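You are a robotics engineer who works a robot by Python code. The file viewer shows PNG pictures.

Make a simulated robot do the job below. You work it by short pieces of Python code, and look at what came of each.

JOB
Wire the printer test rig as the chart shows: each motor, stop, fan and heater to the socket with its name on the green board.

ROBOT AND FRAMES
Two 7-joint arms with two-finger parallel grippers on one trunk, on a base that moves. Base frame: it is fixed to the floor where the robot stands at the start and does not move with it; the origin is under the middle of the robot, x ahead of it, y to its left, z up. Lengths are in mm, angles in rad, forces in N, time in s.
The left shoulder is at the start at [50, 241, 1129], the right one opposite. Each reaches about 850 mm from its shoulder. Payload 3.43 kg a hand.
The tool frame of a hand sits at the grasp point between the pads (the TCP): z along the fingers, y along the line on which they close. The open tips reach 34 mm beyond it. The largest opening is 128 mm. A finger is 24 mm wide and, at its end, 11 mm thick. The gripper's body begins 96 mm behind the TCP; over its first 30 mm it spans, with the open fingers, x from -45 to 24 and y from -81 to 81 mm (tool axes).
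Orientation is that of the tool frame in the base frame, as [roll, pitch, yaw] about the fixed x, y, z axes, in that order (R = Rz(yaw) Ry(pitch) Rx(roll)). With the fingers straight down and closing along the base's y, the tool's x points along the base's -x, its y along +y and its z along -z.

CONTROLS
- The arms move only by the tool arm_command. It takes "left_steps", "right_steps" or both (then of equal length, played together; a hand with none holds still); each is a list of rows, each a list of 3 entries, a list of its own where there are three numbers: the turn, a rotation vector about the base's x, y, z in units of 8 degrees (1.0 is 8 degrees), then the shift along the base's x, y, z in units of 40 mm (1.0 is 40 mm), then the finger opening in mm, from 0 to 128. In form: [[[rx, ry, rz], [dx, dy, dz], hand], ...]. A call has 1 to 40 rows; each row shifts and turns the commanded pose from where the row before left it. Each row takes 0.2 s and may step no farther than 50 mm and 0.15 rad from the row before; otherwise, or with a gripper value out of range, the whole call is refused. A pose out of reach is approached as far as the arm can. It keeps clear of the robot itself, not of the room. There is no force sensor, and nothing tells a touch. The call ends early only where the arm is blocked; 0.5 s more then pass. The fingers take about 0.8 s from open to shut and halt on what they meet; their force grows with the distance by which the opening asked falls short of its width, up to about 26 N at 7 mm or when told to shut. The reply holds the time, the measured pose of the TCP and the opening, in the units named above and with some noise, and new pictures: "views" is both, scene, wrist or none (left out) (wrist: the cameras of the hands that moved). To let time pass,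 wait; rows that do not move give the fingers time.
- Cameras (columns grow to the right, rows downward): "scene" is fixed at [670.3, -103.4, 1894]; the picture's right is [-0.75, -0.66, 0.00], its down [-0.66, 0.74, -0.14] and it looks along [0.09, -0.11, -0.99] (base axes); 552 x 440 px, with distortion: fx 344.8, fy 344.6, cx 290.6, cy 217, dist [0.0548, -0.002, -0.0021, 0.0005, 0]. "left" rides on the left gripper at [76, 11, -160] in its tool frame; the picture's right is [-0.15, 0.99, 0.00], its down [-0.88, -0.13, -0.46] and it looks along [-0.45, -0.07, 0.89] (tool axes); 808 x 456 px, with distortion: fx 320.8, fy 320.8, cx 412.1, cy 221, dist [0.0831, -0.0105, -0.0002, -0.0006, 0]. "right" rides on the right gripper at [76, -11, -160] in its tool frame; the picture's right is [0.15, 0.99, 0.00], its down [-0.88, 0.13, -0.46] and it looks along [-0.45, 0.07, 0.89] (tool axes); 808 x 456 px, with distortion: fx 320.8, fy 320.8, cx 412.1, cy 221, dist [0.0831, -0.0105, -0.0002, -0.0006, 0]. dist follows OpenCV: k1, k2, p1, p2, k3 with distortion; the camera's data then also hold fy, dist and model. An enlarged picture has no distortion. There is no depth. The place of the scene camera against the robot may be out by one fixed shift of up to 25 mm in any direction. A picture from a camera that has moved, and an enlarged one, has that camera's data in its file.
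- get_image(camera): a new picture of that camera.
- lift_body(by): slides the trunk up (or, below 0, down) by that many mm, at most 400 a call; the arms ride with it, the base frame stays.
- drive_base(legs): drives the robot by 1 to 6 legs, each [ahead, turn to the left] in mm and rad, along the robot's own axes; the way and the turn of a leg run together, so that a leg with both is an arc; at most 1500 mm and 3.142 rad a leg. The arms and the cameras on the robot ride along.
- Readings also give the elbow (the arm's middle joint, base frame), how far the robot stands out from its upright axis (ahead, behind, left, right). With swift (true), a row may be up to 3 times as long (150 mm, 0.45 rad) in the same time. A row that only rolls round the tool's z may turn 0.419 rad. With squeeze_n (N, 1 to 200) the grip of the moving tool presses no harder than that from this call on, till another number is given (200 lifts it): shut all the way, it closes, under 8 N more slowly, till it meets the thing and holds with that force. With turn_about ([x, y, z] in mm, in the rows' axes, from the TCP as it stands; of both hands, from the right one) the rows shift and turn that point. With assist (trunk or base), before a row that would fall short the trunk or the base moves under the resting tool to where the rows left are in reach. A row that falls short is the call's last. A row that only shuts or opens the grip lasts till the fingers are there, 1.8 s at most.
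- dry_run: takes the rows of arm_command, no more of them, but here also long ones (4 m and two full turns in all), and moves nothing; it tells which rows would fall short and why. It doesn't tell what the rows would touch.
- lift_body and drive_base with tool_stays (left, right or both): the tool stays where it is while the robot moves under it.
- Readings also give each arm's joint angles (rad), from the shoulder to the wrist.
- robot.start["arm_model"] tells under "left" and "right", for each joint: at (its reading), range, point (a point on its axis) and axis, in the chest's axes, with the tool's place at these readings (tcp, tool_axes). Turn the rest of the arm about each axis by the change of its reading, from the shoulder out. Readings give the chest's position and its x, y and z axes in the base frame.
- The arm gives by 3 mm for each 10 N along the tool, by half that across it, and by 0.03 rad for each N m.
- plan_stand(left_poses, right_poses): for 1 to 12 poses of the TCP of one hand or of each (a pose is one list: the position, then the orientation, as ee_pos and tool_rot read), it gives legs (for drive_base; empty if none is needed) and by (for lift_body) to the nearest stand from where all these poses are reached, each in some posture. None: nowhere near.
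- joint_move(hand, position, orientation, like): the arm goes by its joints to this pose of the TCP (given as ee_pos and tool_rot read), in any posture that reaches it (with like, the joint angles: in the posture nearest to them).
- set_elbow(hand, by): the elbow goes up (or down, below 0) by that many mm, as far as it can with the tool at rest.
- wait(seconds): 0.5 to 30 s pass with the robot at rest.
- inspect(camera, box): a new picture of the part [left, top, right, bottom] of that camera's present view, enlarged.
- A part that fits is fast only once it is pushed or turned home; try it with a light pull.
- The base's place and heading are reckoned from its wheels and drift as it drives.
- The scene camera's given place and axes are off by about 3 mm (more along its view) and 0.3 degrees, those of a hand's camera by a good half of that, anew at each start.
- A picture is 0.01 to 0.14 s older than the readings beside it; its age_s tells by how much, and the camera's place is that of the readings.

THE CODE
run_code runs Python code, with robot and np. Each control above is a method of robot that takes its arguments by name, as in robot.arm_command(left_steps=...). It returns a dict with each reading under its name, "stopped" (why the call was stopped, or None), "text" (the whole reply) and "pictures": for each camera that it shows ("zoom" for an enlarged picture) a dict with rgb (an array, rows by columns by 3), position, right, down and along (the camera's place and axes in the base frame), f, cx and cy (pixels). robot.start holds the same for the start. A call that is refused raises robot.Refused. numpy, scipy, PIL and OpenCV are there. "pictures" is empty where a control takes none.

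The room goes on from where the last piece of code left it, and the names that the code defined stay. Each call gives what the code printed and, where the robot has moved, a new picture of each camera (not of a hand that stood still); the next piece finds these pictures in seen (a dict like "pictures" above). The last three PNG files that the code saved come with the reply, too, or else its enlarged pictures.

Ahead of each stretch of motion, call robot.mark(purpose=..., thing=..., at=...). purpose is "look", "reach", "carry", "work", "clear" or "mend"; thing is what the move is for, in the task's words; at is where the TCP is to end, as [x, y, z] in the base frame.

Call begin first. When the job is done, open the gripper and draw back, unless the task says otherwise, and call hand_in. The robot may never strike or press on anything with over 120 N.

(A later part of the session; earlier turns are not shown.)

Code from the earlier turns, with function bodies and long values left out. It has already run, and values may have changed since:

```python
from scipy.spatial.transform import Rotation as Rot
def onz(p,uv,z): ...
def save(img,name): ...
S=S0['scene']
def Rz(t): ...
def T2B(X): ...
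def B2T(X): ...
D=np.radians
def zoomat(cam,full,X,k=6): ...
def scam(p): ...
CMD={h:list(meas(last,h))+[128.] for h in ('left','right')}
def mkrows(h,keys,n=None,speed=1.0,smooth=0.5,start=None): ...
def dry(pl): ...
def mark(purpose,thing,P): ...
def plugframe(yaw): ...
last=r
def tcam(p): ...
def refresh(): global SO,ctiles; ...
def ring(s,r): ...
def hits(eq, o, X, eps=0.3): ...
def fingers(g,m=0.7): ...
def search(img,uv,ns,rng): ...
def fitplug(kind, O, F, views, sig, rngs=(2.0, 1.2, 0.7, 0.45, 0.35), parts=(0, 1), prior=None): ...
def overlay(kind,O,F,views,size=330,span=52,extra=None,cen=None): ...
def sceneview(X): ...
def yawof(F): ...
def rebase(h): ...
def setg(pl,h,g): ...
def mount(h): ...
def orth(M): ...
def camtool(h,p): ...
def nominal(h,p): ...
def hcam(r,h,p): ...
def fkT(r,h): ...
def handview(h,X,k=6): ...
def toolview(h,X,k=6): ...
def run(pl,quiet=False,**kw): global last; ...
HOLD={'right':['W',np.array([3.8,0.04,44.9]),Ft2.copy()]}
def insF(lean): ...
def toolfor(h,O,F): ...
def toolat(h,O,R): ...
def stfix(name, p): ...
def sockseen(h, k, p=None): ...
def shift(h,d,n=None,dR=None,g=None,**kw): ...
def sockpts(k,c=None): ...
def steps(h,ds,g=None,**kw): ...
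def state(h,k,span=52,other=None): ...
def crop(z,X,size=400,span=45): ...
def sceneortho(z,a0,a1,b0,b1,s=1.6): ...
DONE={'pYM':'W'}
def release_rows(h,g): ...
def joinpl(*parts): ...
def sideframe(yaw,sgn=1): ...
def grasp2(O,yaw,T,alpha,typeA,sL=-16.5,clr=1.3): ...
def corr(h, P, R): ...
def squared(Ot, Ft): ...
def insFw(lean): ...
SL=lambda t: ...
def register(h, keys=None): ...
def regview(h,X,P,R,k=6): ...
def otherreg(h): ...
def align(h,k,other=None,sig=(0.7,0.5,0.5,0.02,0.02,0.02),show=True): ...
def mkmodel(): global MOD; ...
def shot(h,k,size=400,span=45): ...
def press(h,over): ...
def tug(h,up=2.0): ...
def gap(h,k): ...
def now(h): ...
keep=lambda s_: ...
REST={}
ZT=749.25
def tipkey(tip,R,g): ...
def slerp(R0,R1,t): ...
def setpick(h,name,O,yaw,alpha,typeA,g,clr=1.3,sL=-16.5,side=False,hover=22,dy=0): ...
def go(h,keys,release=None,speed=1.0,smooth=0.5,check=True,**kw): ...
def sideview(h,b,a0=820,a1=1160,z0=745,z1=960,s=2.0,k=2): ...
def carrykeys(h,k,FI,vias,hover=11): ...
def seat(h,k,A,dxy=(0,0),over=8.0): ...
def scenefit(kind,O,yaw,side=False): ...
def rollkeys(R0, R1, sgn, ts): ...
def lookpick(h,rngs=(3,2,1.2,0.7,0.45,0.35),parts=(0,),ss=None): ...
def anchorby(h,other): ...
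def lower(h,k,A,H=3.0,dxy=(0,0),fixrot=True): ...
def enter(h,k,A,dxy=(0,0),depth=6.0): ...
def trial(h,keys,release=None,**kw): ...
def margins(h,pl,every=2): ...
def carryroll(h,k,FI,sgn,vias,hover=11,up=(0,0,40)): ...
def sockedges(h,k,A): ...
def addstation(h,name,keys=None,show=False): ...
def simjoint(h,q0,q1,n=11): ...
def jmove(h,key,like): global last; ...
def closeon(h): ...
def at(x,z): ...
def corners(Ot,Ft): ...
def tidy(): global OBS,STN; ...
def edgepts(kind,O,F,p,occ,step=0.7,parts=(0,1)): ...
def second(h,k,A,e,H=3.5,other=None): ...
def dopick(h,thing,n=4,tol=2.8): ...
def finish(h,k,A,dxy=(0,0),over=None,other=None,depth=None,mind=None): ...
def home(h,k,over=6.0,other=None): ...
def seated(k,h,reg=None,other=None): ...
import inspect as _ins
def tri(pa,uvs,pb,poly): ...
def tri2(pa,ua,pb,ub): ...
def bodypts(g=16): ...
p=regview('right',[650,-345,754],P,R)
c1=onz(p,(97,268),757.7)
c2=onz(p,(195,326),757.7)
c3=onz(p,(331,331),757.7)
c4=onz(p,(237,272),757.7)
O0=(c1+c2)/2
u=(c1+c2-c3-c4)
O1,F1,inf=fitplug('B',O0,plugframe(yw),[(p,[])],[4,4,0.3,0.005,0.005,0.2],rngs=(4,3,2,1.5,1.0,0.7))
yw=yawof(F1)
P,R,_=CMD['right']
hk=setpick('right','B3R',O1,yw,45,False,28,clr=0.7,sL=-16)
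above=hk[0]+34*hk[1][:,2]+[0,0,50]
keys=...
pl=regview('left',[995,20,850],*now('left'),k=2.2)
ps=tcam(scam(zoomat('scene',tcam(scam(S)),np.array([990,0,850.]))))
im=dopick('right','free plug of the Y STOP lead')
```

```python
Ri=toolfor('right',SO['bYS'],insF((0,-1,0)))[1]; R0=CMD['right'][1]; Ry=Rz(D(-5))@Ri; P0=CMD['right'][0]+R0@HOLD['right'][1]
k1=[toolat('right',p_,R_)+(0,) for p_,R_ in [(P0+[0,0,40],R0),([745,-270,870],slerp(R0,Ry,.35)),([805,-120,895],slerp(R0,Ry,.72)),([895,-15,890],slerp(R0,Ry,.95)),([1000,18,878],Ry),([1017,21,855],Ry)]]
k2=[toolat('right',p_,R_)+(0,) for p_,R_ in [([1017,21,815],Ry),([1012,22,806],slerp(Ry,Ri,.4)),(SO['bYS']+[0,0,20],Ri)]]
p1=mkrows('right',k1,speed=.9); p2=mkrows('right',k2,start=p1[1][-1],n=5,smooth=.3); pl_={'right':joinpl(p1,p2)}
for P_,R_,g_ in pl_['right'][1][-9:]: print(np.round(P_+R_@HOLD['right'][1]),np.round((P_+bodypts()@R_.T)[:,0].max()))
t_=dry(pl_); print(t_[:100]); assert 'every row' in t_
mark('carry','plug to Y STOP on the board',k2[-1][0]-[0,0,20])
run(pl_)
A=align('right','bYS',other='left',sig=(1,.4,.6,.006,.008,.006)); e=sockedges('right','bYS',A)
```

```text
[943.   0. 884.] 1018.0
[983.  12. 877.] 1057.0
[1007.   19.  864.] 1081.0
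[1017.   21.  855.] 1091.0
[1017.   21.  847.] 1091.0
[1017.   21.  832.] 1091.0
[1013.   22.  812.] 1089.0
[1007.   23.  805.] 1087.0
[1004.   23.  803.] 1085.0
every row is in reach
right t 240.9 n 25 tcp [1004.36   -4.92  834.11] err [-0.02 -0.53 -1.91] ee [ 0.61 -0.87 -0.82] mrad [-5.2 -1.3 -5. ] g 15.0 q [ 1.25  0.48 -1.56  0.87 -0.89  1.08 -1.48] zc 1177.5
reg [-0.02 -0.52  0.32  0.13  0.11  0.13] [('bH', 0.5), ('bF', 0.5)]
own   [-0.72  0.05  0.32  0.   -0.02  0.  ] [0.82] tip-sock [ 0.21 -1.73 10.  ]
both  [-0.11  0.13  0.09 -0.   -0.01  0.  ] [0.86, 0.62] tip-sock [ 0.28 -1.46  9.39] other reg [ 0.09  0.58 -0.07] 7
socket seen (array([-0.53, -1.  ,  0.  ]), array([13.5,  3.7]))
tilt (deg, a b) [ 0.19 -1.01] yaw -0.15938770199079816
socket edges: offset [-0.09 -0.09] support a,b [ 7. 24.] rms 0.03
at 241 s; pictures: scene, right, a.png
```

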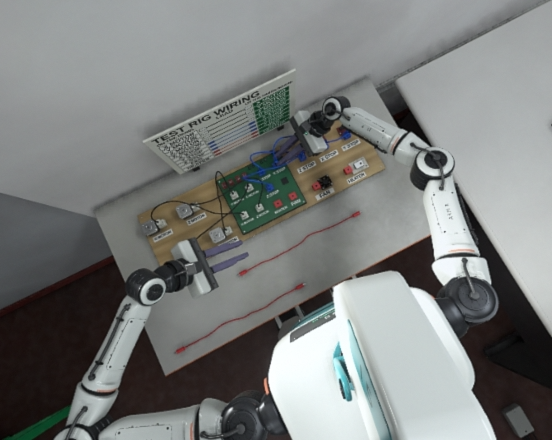

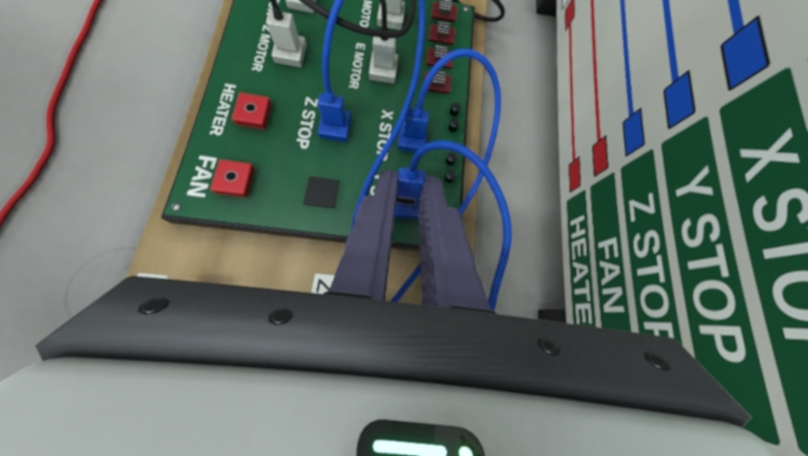

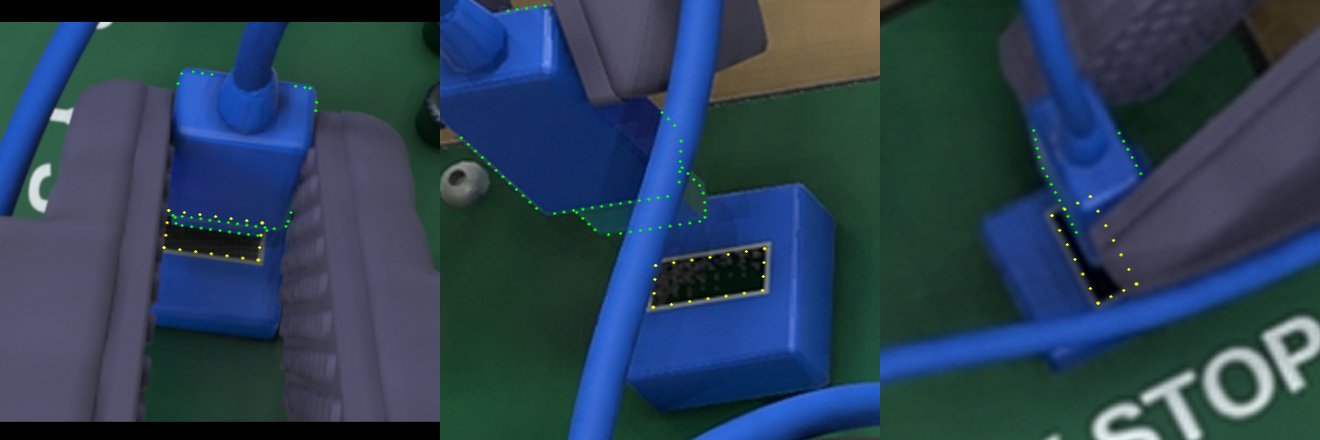

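```python
A,e=second('right','bYS',A,e,other='left')
finish('right','bYS',A,dxy=e,other='left')
```

```text
right t 241.8 n 3 tcp [1004.61   -4.95  828.7 ] err [ 0.44 -1.24 -0.94] ee [ 0.52 -1.86 -0.44] mrad [-2.3 -3.2  4.2] g 15.0 q [ 1.23  0.46 -1.54  0.83 -0.88  1.1  -1.52] zc 1177.5
reg [-0.29 -0.04  0.1   0.03  0.07  0.11] [('bH', 0.1), ('bF', 0.0)]
own   [-0.   -0.04  0.04 -0.   -0.   -0.  ] [0.88] tip-sock [-0.09 -0.22  4.32]
both  [ 0.43 -0.1  -0.14 -0.   -0.   -0.  ] [0.86, 0.64] tip-sock [-0.17 -0.05  3.89] other reg [ 0.09  0.58 -0.07] 7
socket seen (array([ 0.23, -1.4 ,  0.  ]), array([13.4,  3. ]))
tilt (deg, a b) [0.02 0.03] yaw 0.37643498223338157
socket edges: offset [ 0.13 -0.15] support a,b [13. 24.] rms 0.07
right t 242.8 n 4 tcp [1004.82   -5.86  821.99] err [ 0.36 -2.05  1.24] ee [ 0.87 -2.59  2.55] mrad [ 0.9 -4.6  3.5] g 15.0 q [ 1.22  0.44 -1.53  0.8  -0.87  1.1  -1.54] zc 1177.6
depth reached 2.8 of 5.0 commanded
right t 243.8 n 4 tcp [1005.02   -4.93  815.47] err [ 0.56 -1.12  4.72] ee [ 0.73 -1.68  6.15] mrad [ 8.  -4.4  3.4] g 15.0 q [ 1.21  0.43 -1.52  0.76 -0.86  1.11 -1.57] zc 1177.9
gap -0.15, arm gives 5.9
registered shoulder-socket [ 0.52 -0.11 -0.1 ] refit [ 0.51 -0.11 -0.11] q [0.85] n 2
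right t 244.5 n 2 tcp [1005.25   -4.14  815.61] err [ 0.79 -0.33 -3.01] ee [ 0.65 -1.18 -1.32] mrad [-5.7 -3.4  2.6] g 15.0 q [ 1.21  0.44 -1.53  0.78 -0.88  1.1  -1.55] zc 1178.0
gap under pull -0.39
registered shoulder-socket [ 0.64 -0.11 -0.35] refit [ 0.63 -0.14 -0.18] q [0.81] n 2
at 245 s; pictures: scene, right, a.png
```

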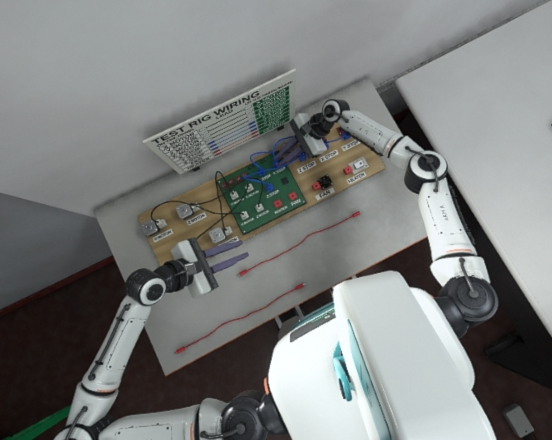

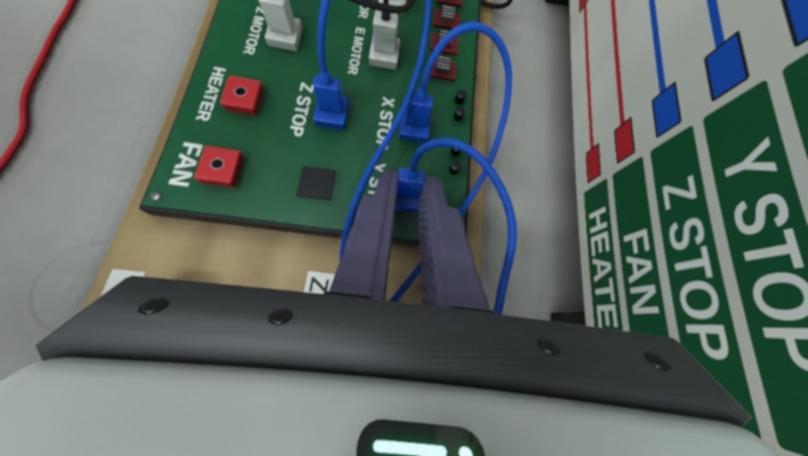

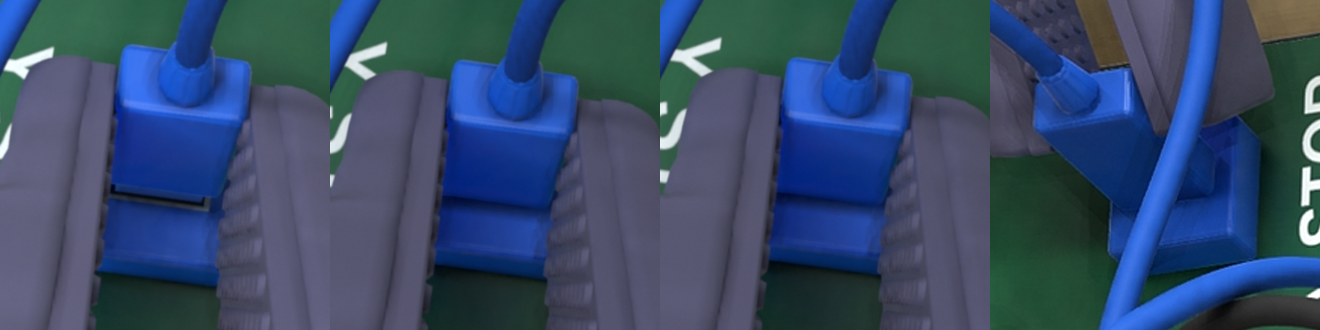

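```python
DONE['bYS']='B'
print(np.round(last['left_joint angles'],2), [j['range'] for j in robot.start['arm_model']['left']['joints']] if 'joints' in robot.start['arm_model']['left'] else robot.start['arm_model']['left'])
save(sceneortho(754,540,1120,-430,640,1.2),'a.png')
```

```text
[ 1.39  1.28 -1.41  2.14  2.09 -1.02  2.28] {'at': [1.80799, 0.2508, -1.4371, 1.52455, -1.34582, 1.76976, -1.82963], 'range': [[-1.15192, 2.96706], [-0.40143, 2.56563], [-2.56563, 2.56563], [0.03491, 2.51327], [-2.86234, 2.86234], [-2.00713, 2.00713], [-3.00197, 3.00197]], 'point': [[50.0, 176.8, 0.0], [50.0, 241.2, 0.0], [137.6, 264.2, 21.2], [346.1, 298.9, 74.3], [388.8, 213.8, 97.6], [440.0, 20.5, 138.0], [440.0, 20.5, 83.0]], 'axis': [[0.0, -1.0, 0.0], [-0.2349, 0.0, 0.972], [-0.9416, -0.2482, -0.2276], [0.265, -0.1291, -0.9556], [-0.2511, 0.9476, -0.1977], [0.9666, 0.2561, 0.0], [0.0, 0.0, 1.0]], 'slides': [False, False, False, False, False, False, False], 'tcp': [440.0, 20.5, -98.0], 'tool_axes': [[-1.0, -0.0001, 0.0], [-0.0001, 1.0, 0.0], [0.0, 0.0, -1.0]]}
at 245 s; pictures: a.png
```

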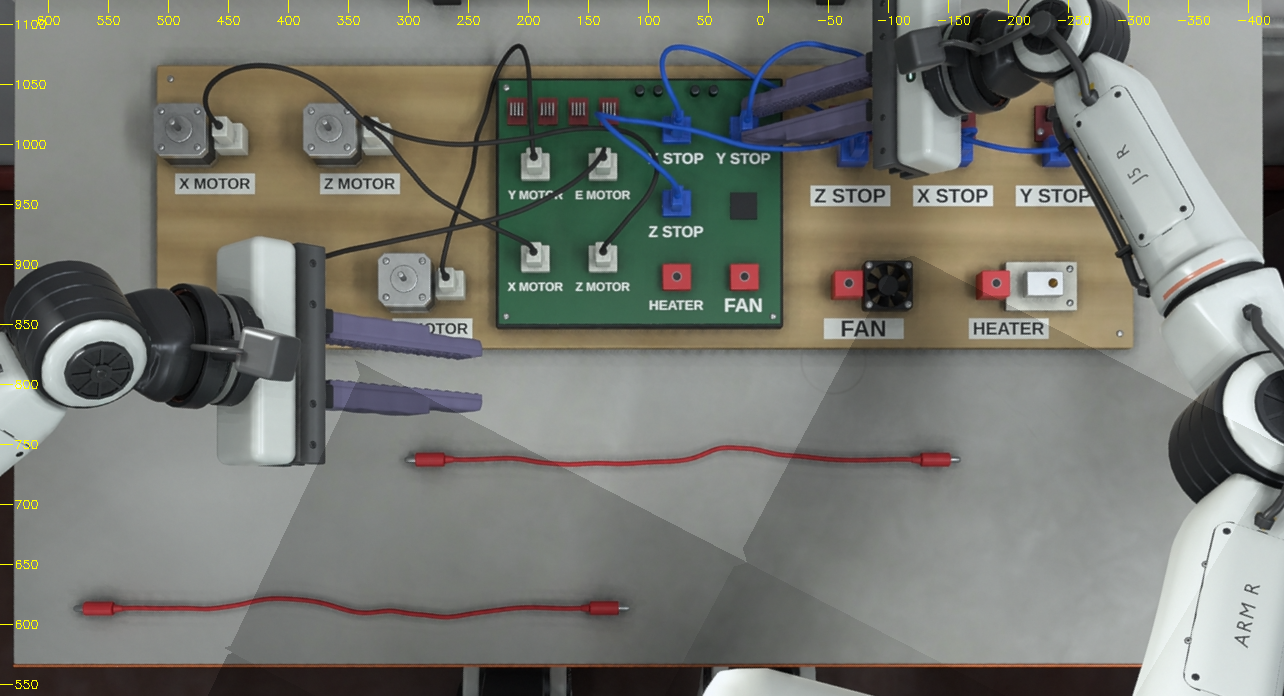

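```python
def chain(h,keys,start=None):
    P,R,g=start or CMD[h]; rows=[]
    for Pn,Rn,gn in keys:
        rows.append([[float(x) for x in T2B(Rot.from_matrix(Rn@R.T).as_rotvec())/np.radians(8)],[float(x) for x in T2B(Pn-P)/40],float(gn)]); P,R=Pn,Rn
    t=robot.dry_run(**{h+'_steps':rows})['text']; return t[:200]
def pk(O,yaw,al,tA):
    Pg,Rg=grasp2(np.array([O[0],O[1],ZT+5.8]),yaw,11.6,D(al),tA,-15.8,0.5); F=plugframe(yaw); return Pg,Rg,(np.array([O[0],O[1],ZT+5.8])-Pg)@Rg,Rg.T@F
def ins(k,lean_deg,Ot,Ft):
    l=np.array([np.cos(D(lean_deg)),np.sin(D(lean_deg)),0]); R=insF(l)@Ft.T; return SO[k]-R@Ot,R
def seq(h,parts,R0=None):
    keys=[]; P,R,_=CMD[h]
    for Pn,Rn in parts:
        keys+= [(P+[0,0,70],R,20),((P+Pn)/2*[1,1,0]+[0,0,920],slerp(R,Rn,.5),20),(Pn+[0,0,60],Rn,20),(Pn,Rn,20)]; P,R=Pn,Rn
    return chain(h,keys)
Pg,Rg,Ot,Ft=pk(*REST['R1R'],45,False)
for ld in (-90,-120,-150,180):
    print('right R1R B ->pF',ld,seq('right',[(Pg,Rg),ins('pF',ld,Ot,Ft)]))
Pg,Rg,Ot,Ft=pk([745,265],D(100),45,False)
for ld in (90,120,150,180):
    print('left R1L B ->bF',ld,seq('left',[(Pg,Rg),ins('bF',ld,Ot,Ft)]))
Pg,Rg,Ot,Ft=pk(*REST['R2R'],55,True)
for k in ('pH','bH'):
  for ld in (-90,-120,-150,180,150):
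    print('left R2R A ->',k,ld,seq('left',[(Pg,Rg),ins(k,ld,Ot,Ft)]))
```

```text
right R1R B ->pF -90 every row is in reach
right R1R B ->pF -120 every row is in reach
right R1R B ->pF -150 every row is in reach
right R1R B ->pF 180 every row is in reach
left R1L B ->bF 90 left hand would fall short: row 3, 4, 5, 6 (row 3: joint 3, 7 at its end (1 is at the shoulder); short by 35.0 mm and 0.332 rad; another posture of the arm reaches the last pose; with assist the robot
left R1L B ->bF 120 left hand would fall short: row 3, 4, 5, 6, 7, 8 (row 3: joint 3, 7 at its end (1 is at the shoulder); short by 35.0 mm and 0.332 rad; another posture of the arm reaches the last pose; with assist the
left R1L B ->bF 150 left hand would fall short: row 3, 4, 5, 6, 7, 8 (row 3: joint 3, 7 at its end (1 is at the shoulder); short by 35.0 mm and 0.332 rad; another posture of the arm reaches the last pose; with assist the
left R1L B ->bF 180 left hand would fall short: row 3, 4, 5, 6, 7, 8 (row 3: joint 3, 7 at its end (1 is at the shoulder); short by 35.0 mm and 0.332 rad; another posture of the arm reaches the last pose; with assist the
left R2R A -> pH -90 left hand would fall short: row 7, 8 (row 7: the arm would meet the robot's body; short by 209.0 mm and 0.698 rad; no clear posture reaches the last pose from here; with assist the robot looks for a p
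left R2R A -> pH -120 left hand would fall short: row 7, 8 (row 7: the arm would meet the robot's body; short by 170.0 mm and 0.611 rad; no clear posture reaches the last pose from here; with assist the robot looks for a p
left R2R A -> pH -150 left hand would fall short: row 7, 8 (row 7: the arm would meet the robot's body; short by 140.0 mm and 0.576 rad; no clear posture reaches the last pose from here; with assist the robot looks for a p
left R2R A -> pH 180 left hand would fall short: row 7, 8 (row 7: the arm would meet the robot's body; short by 105.0 mm and 0.524 rad; no clear posture reaches the last pose from here; with assist the robot looks for a p
left R2R A -> pH 150 left hand would fall short: row 7, 8 (row 7: the arm would meet the robot's body; short by 46.0 mm and 0.279 rad; no clear posture reaches the last pose from here; it does with the tool turned by [-0.
left R2R A -> bH -90 left hand would fall short: row 7, 8 (row 7: joint 6, 7 at its end (1 is at the shoulder); short by 140.0 mm and 0.733 rad; no clear posture reaches the last pose from here; it does with the tool turn
left R2R A -> bH -120 left hand would fall short: row 8 (row 8: the arm would meet the robot's body; short by 39.0 mm and 0.0 rad; the last pose is in reach with the trunk moved by -50.0 mm; with assist the robot looks for
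left R2R A -> bH -150 every row is in reach
left R2R A -> bH 180 every row is in reach
left R2R A -> bH 150 every row is in reach
at 245 s; pictures: scene
```

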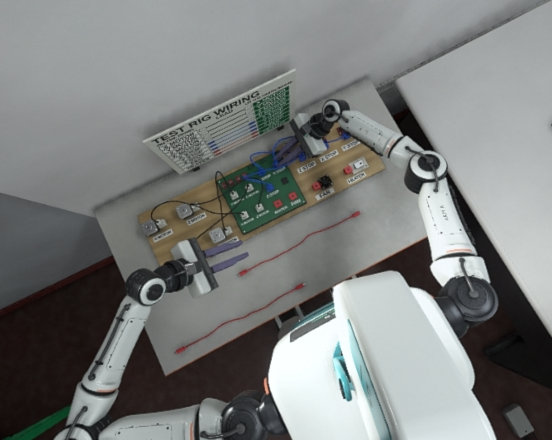

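```python
Pg,Rg,Ot,Ft=pk(*REST['R1R'],45,False); s1=[(Pg,Rg),ins('pF',-90,Ot,Ft)]
Pg,Rg,Ot,Ft=pk([752,250],D(105),55,True)
for ld in (90,120,150,180):
    print('right R1L A ->bF',ld,seq('right',s1+[(Pg,Rg),ins('bF',ld,Ot,Ft)]))
Pg,Rg,Ot,Ft=pk([715,390],D(110),55,True)
for ld in (120,150,180,-150,-120):
    print('right R2L A ->pH',ld,seq('right',[(Pg,Rg),ins('pH',ld,Ot,Ft)]))
Pg,Rg,Ot,Ft=pk(*REST['R2R'],55,True)
for ld in (135,120,):
    print('left R2R A -> bH',ld,seq('left',[(Pg,Rg),ins('bH',ld,Ot,Ft)]))
pl=regview('left',[879,-120,780],*otherreg('left')[:2],k=5)
ps=tcam(scam(zoomat('scene',tcam(scam(S)),np.array([879,-140,780.]))))
save(pl['rgb'],'a.png'); save(ps['rgb'],'b.png')
```

```text
right R1L A ->bF 90 every row is in reach
right R1L A ->bF 120 every row is in reach
right R1L A ->bF 150 every row is in reach
right R1L A ->bF 180 every row is in reach
right R2L A ->pH 120 right hand would fall short: row 3, 5, 6 (row 3: the arm would meet the other arm; short by 11.0 mm and 0.0 rad; another posture of the arm reaches the last pose; with assist the robot looks for a pla
right R2L A ->pH 150 right hand would fall short: row 3, 5, 6 (row 3: the arm would meet the other arm; short by 11.0 mm and 0.0 rad; another posture of the arm reaches the last pose; with assist the robot looks for a pla
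right R2L A ->pH 180 right hand would fall short: row 3, 5, 6 (row 3: the arm would meet the other arm; short by 11.0 mm and 0.0 rad; another posture of the arm reaches the last pose; with assist the robot looks for a pla
right R2L A ->pH -150 right hand would fall short: row 3, 5, 6 (row 3: the arm would meet the other arm; short by 11.0 mm and 0.0 rad; another posture of the arm reaches the last pose; with assist the robot looks for a pla
right R2L A ->pH -120 right hand would fall short: row 3, 5, 6, 7, 8 (row 3: the arm would meet the other arm; short by 11.0 mm and 0.0 rad; another posture of the arm reaches the last pose; with assist the robot looks for
left R2R A -> bH 135 every row is in reach
left R2R A -> bH 120 every row is in reach
at 245 s; pictures: scene, a.png, b.png
```

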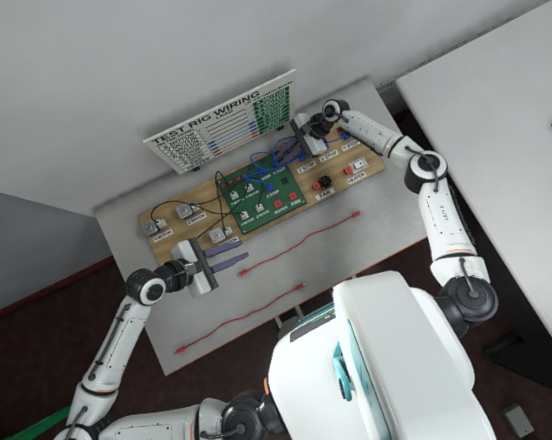

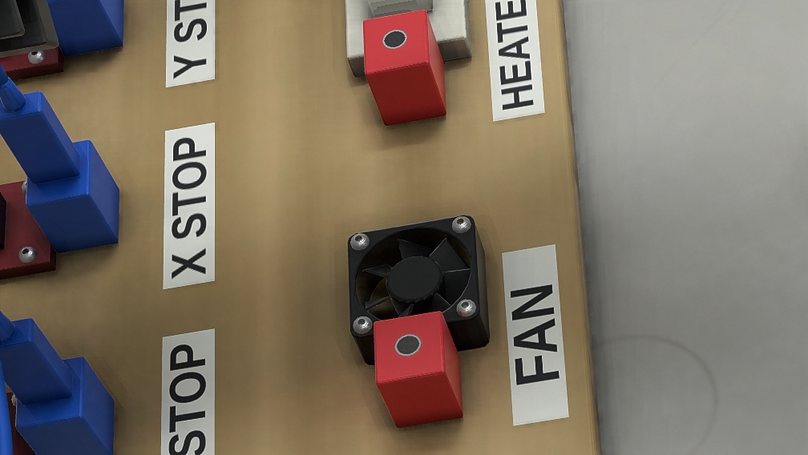

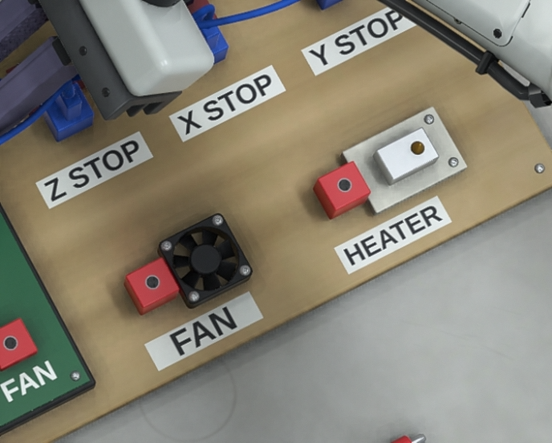

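```python
O1,yw,im0=scenefit('R',REST['R1R'][0][:2],np.degrees(REST['R1R'][1]))
P,R,_=CMD['right']
hk=setpick('right','R1R',O1,yw,47,False,24,clr=0.5,sL=-17.2)
above=hk[0]+34*hk[1][:,2]+[8,0,45]
keys=[(P-45*R[:,2]+[0,0,8],R,26),(P-75*R[:,2]+[-5,0,40],R,26),tipkey([860,-100,895],slerp(R,hk[1],.45),25),tipkey(above,slerp(R,hk[1],.95),24),hk]
mark('reach','plug of the FAN lead',hk[0]-[0,0,22])
go('right',keys,release=26)
im=lookpick('right'); save(im,'a.png')
```

```text
scene fit [ 737.15 -150.61  755.05] -90.2 [0.81]
right t 248.5 n 17 tcp [ 737.57 -119.02  802.97] err [ 0.28 -2.46 -0.56] ee [ 0.65 -1.95  1.37] mrad [ 1.   0.4 -2.1] g 24.1 q [ 1.55  0.16 -2.28  1.85 -1.67  1.7   0.18] zc 1176.1
plug [ 738.11 -150.23  754.63] -89.9 off anchor [-0.38  0.96 -0.42  0.    0.    0.01] q [0.89] reg [ 0.07 -0.08  0.26] 1
at 249 s; pictures: scene, right, a.png
```

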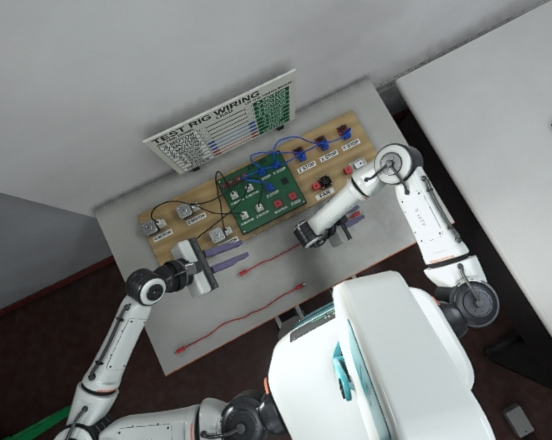

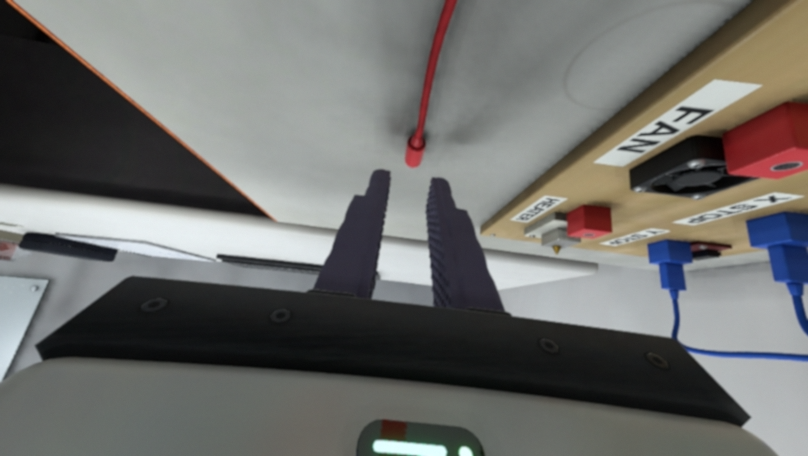

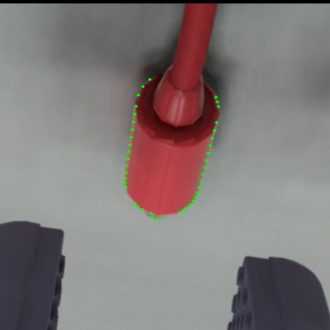

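```python
save(np.hstack([shot('right','pYS',400,span=60),shot('right','pXS',400,span=60)]),'b.png')
im=dopick('right','plug of the FAN lead'); save(im,'a.png')
```

```text
right t 249.6 n 4 tcp [ 737.92 -115.79  780.72] err [ 0.22 -2.14 -0.69] ee [ 0.92 -1.61 -0.21] mrad [ 1.   0.3 -1.8] g 24.1 q [ 1.49  0.13 -2.3   1.79 -1.7   1.68  0.17] zc 1176.1
plug [ 737.29 -150.43  754.87] -89.7 off anchor [-0.18  0.14 -0.18  0.    0.    0.  ] q [0.94] reg [-0.75  0.3   0.86] 2
in tool [-4.31  0.05 43.78] want [-3.86  0.   42.96] low corner above table 0.7
opening 10.6
held [-4.77  0.05 43.71] [ 0.26  0.05  0.38 -0.    0.   -0.  ] [0.91]
at 250 s; pictures: scene, right, b.png, a.png
```

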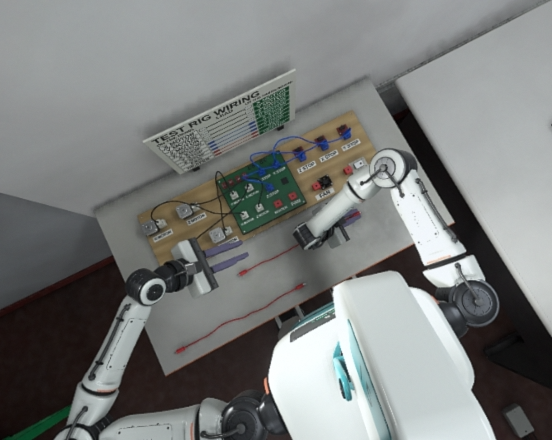

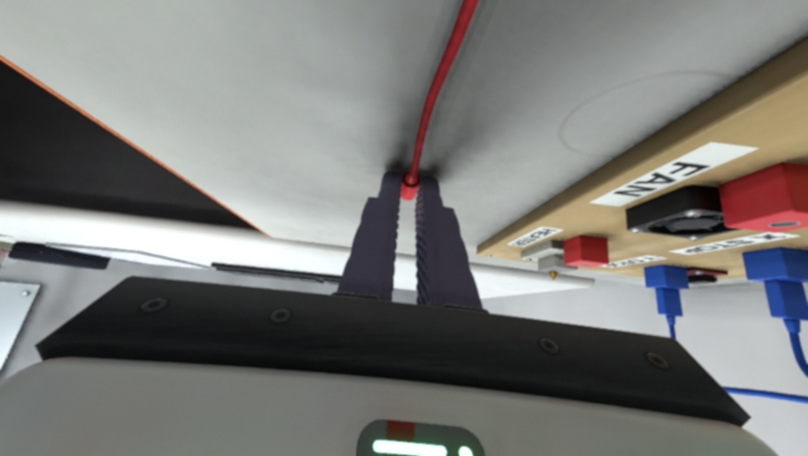

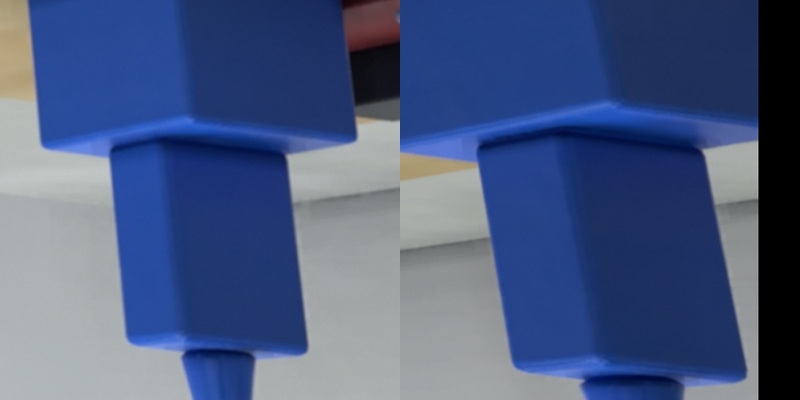

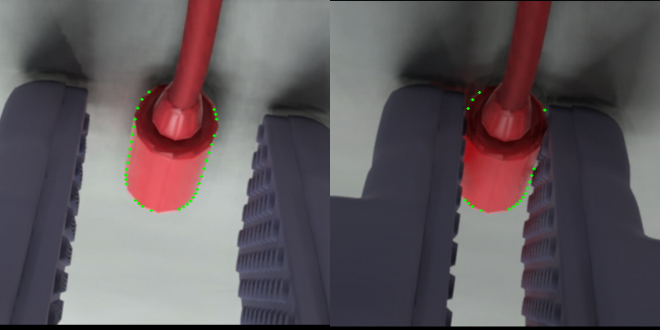

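```python
keys=carrykeys('right','pF',insF((0,-1,0)),[([780,-100,850],.45),([860,-66,845],.95)])
go('right',keys,speed=.9)
A=align('right','pF',other='left',sig=(1,.4,.6,.02,.02,.006)); e=sockedges('right','pF',A)
```

```text
right t 253.8 n 15 tcp [878.8  -89.45 835.87] err [-0.58 -1.28 -0.72] ee [-0.46 -0.57  0.  ] mrad [-0.6  3.7 -3.3] g 10.6 q [ 1.29  0.99 -1.72  1.55 -0.92  0.88 -1.4 ] zc 1181.2
reg [ 0.25 -0.18 -0.25 -0.19 -0.03  0.07] [('bH', 0.3), ('bF', 0.3)]
own   [-0.09 -0.05  0.34  0.   -0.02  0.  ] [1.0] tip-sock [-0.44 -1.99 10.1 ]
both  [ 0.82 -0.06  0.05 -0.   -0.02  0.  ] [0.97, 0.67] tip-sock [-0.47 -1.72  9.2 ] other reg [ 0.09  0.58 -0.07] 7
socket seen (array([-0.11, -1.53,  0.  ]), array([6.1, 2.8]))
tilt (deg, a b) [-0.19 -1.16] yaw -0.12382408122496855
socket edges: offset [-0.05 -0.68] support a,b [11. 10.] rms 0.24
at 254 s; pictures: scene, right, a.png
```

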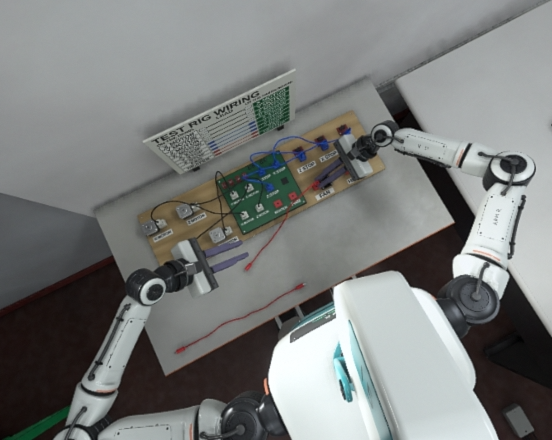

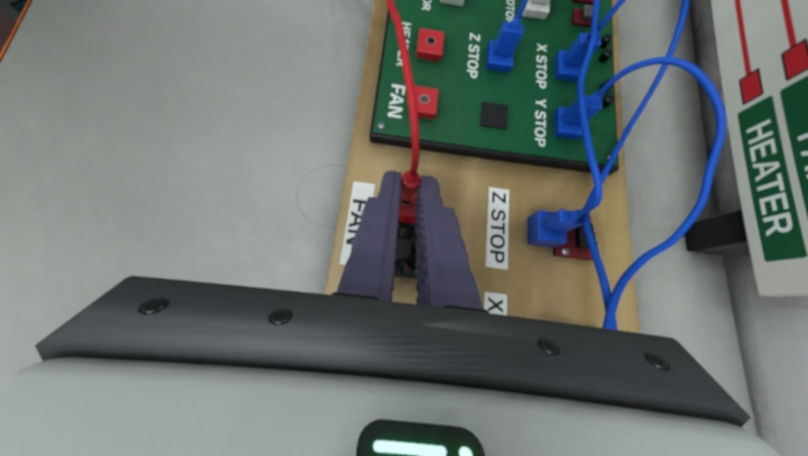

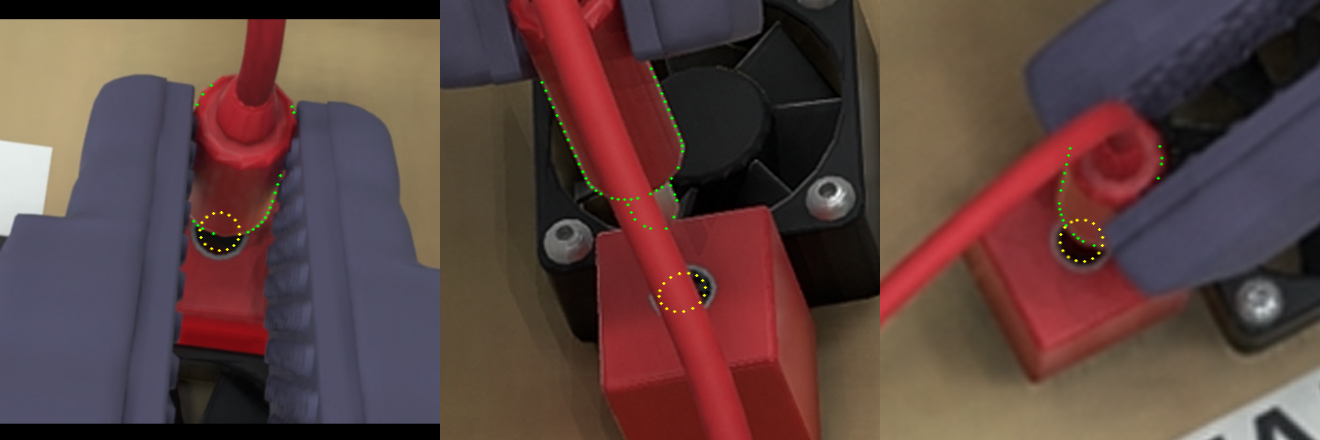

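```python
src=_ins.getsource(sockedges).replace('2.76*nn','3.03*nn'); exec(src)
e=sockedges('right','pF',A)
A,e=second('right','pF',A,e,other='left')
ims=[shot('right','pF',440,span=36),shot('left','pF',440,span=36),crop(sceneview(SO['pF'])[0],SO['pF']+[0,0,4],440,36)]
save(np.hstack(ims),'a.png')
```

```text
socket edges: offset [-0.05 -0.35] support a,b [11. 10.] rms 0.13
right t 254.7 n 3 tcp [880.07 -88.94 830.19] err [ 0.4  -1.34 -0.17] ee [ 0.83 -1.93  0.84] mrad [-1.9 -3.9 -3.7] g 10.6 q [ 1.26  0.99 -1.71  1.53 -0.9   0.87 -1.44] zc 1181.1
reg [-0.98 -0.03 -0.55 -0.43  0.08  0.52] [('bH', 0.8), ('bF', 0.5)]
own   [-0.13  0.04  0.01  0.   -0.    0.  ] [0.97] tip-sock [ 0.11 -0.25  3.83]
both  [-0.29  0.04  0.07 -0.   -0.    0.  ] [0.97, 0.57] tip-sock [ 0.11 -0.3   3.98] other reg [ 0.09  0.58 -0.07] 7
socket seen (array([-0.39, -1.77,  0.  ]), array([6.1, 2.8]))
tilt (deg, a b) [ 0.46 -0.14] yaw -0.1217981457633951
socket edges: offset [-0.08 -0.42] support a,b [ 7. 10.] rms 0.08
at 255 s; pictures: scene, right, a.png
```

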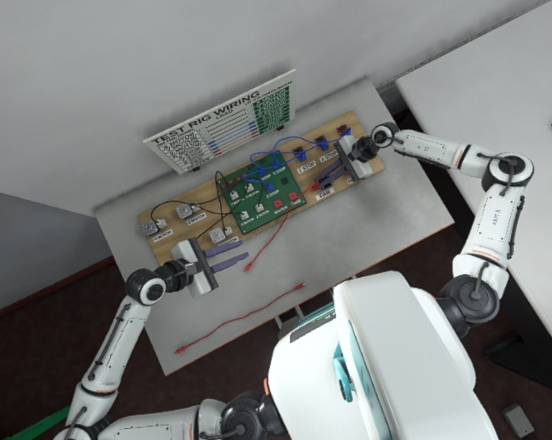

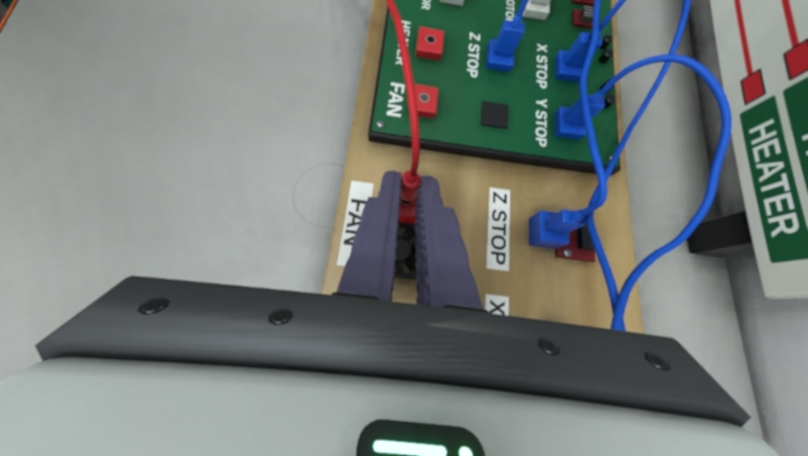

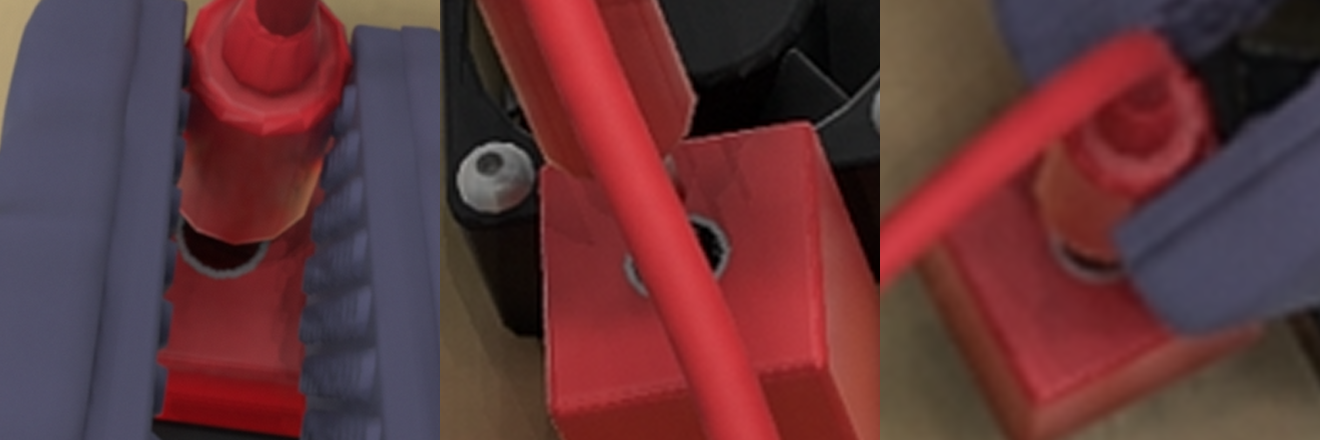

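```python
finish('right','pF',A,dxy=e,other='left')
```

```text
right t 255.9 n 4 tcp [878.93 -88.31 822.75] err [-0.55 -0.59  1.37] ee [-0.47 -0.45  2.22] mrad [ 2.5 -3.3 -2.7] g 10.5 q [ 1.27  0.98 -1.75  1.52 -0.86  0.86 -1.48] zc 1178.8
depth reached 2.8 of 5.0 commanded
right t 257.0 n 4 tcp [878.83 -88.34 815.1 ] err [-0.65 -0.61  3.72] ee [-0.82 -0.37  4.72] mrad [ 7.3 -1.3  2.5] g 10.5 q [ 1.25  0.96 -1.74  1.49 -0.85  0.86 -1.5 ] zc 1179.4
gap -1.29, arm gives 4.7
registered shoulder-socket [ 0.25  0.19 -1.24] refit [ 0.21  0.22 -0.99] q [1.0] n 2
right t 257.6 n 2 tcp [879.5  -88.65 815.57] err [ 0.01 -0.93 -2.67] ee [-0.83 -0.05 -1.94] mrad [-0.3 -1.1 -0.4] g 10.6 q [ 1.26  0.97 -1.75  1.5  -0.86  0.86 -1.48] zc 1179.1
gap under pull -1.03
registered shoulder-socket [-0.02 -0.02 -0.78] refit [-0.03 -0.01 -0.56] q [1.0] n 2
at 258 s; pictures: scene, right, a.png
```

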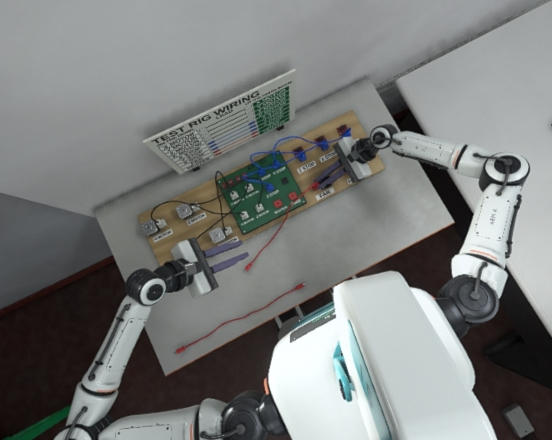

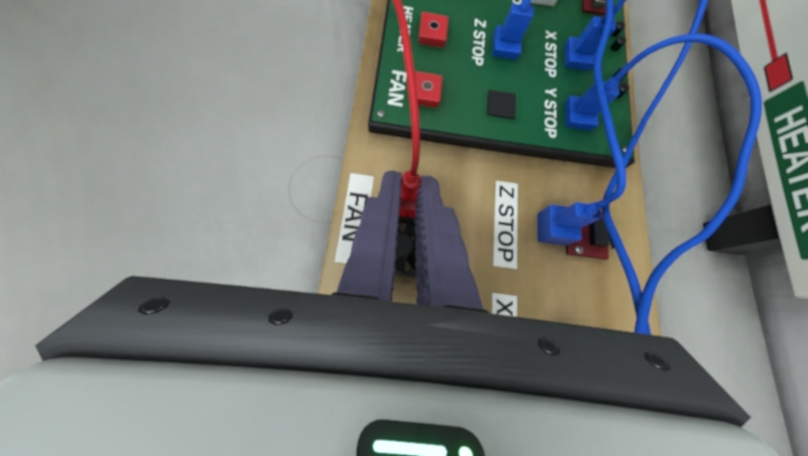

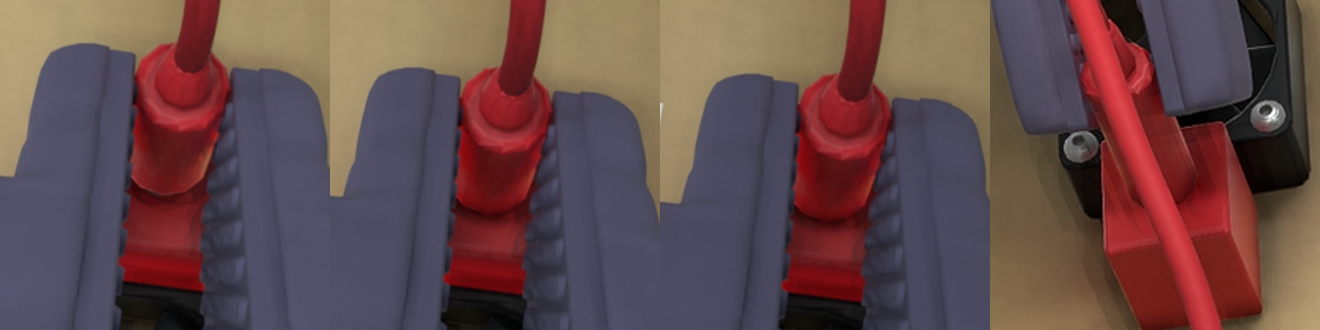

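```python
DONE['pF']='R'
c=B2T(onz(scam(S),(247,269),755)); c2=B2T(onz(scam(S),(258,257),755)); u=c-c2; print(c,np.degrees(np.arctan2(u[1],u[0])))
O1,yw,im0=scenefit('R',c[:2],np.degrees(np.arctan2(u[1],u[0])))
save(np.hstack([im0,crop(sceneview(O1)[0],O1,300,120)]),'a.png'); save(sceneortho(754,640,1000,-130,400,2.0),'b.png')
```

```text
[741.72 264.37 755.  ] 110.49376016137006
scene fit [741.4  268.63 755.05] 113.3 [0.77]
at 258 s; pictures: a.png, b.png
```

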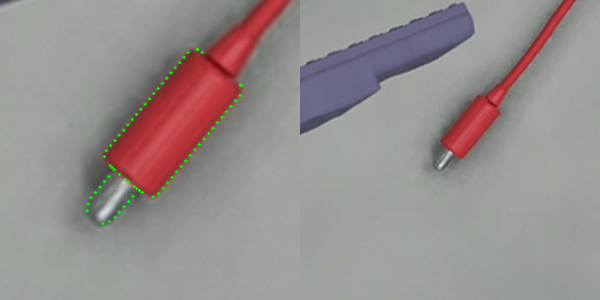

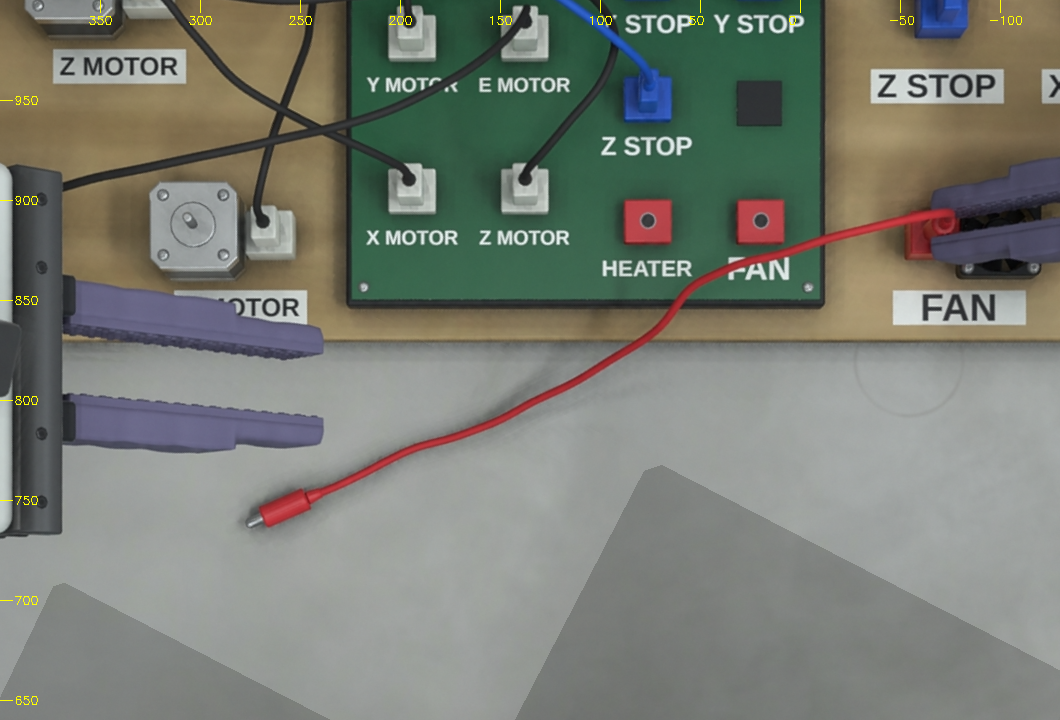

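```python
P,R,_=CMD['right']
hk=setpick('right','R1L',O1,yw,44,True,24,clr=0.5,sL=-17.4)
Pg=hk[0]-[0,0,22]; print(np.round(Pg+bodypts()@hk[1].T))
above=hk[0]+34*hk[1][:,2]+[0,-10,40]
keys=[(P-45*R[:,2]+[0,0,8],R,24),(P-60*R[:,2]+[-10,0,45],R,24),tipkey([800,60,890],slerp(R,hk[1],.6),24),tipkey(above,slerp(R,hk[1],.98),24),hk]
rel=release_rows('right',24); pr_=joinpl(rel,mkrows('right',keys,start=rel[1][-1],speed=1.0))
n=len(pr_[0]); kl=[(np.array([700,385,965.]),CMD['left'][1],24)]
pL=mkrows('left',kl,n=8); 
def pad(p,n,front=0,start=None):
    rows,poses=list(p[0]),list(p[1])
    if front: rows=[[[0,0,0],[0,0,0],float(start[2])]]*front+rows; poses=[list(start)]*front+poses
    while len(rows)<n: rows.append([[0,0,0],[0,0,0],float(poses[-1][2])]); poses.append(poses[-1])
    return rows,poses
pl_={'right':pr_,'left':pad(pL,n,1,CMD['left'])}
print(n,dry(pl_)[:300])
```

```text
[[719. 116. 820.]
 [727.  97. 842.]
 [868. 180. 820.]
 [876. 161. 842.]
 [699. 161. 868.]
 [708. 142. 890.]
 [848. 225. 868.]
 [856. 206. 890.]]
14 every row is in reach
at 258 s; pictures: scene
```

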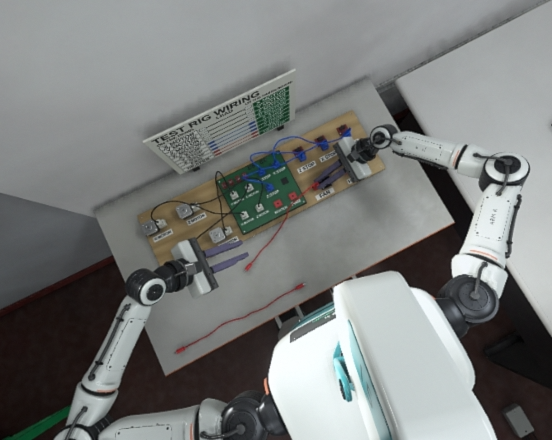

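```python
mark('reach','free plug of the FAN lead',hk[0]-[0,0,22])
run(pl_)
im=lookpick('right'); save(im,'a.png')
```

```text
right t 261.5 n 14 tcp [752.81 237.94 803.54] err [-1.49 -0.79 -0.83] ee [-1.76 -0.98  0.33] mrad [ 1.9 -4.  -0.9] g 24.5 q [ 1.26  0.2  -1.85  1.51 -1.21  0.65 -1.  ] zc 1182.1
left t 261.5 n 14 tcp [699.52 385.28 965.7 ] err [-0.48  0.28  0.7 ] ee [0.06 0.45 1.5 ] mrad [ 1.3 -0.7  0.3] g 23.8 q [ 1.32  1.77 -1.52  2.17  2.29 -1.15  1.72] zc 1182.1
plug [741.09 268.31 755.63] 113.8 off anchor [-0.18  0.41  0.58  0.    0.    0.01] q [1.0] reg [0. 0. 0.] 0
at 261 s; pictures: scene, right, left, a.png
```

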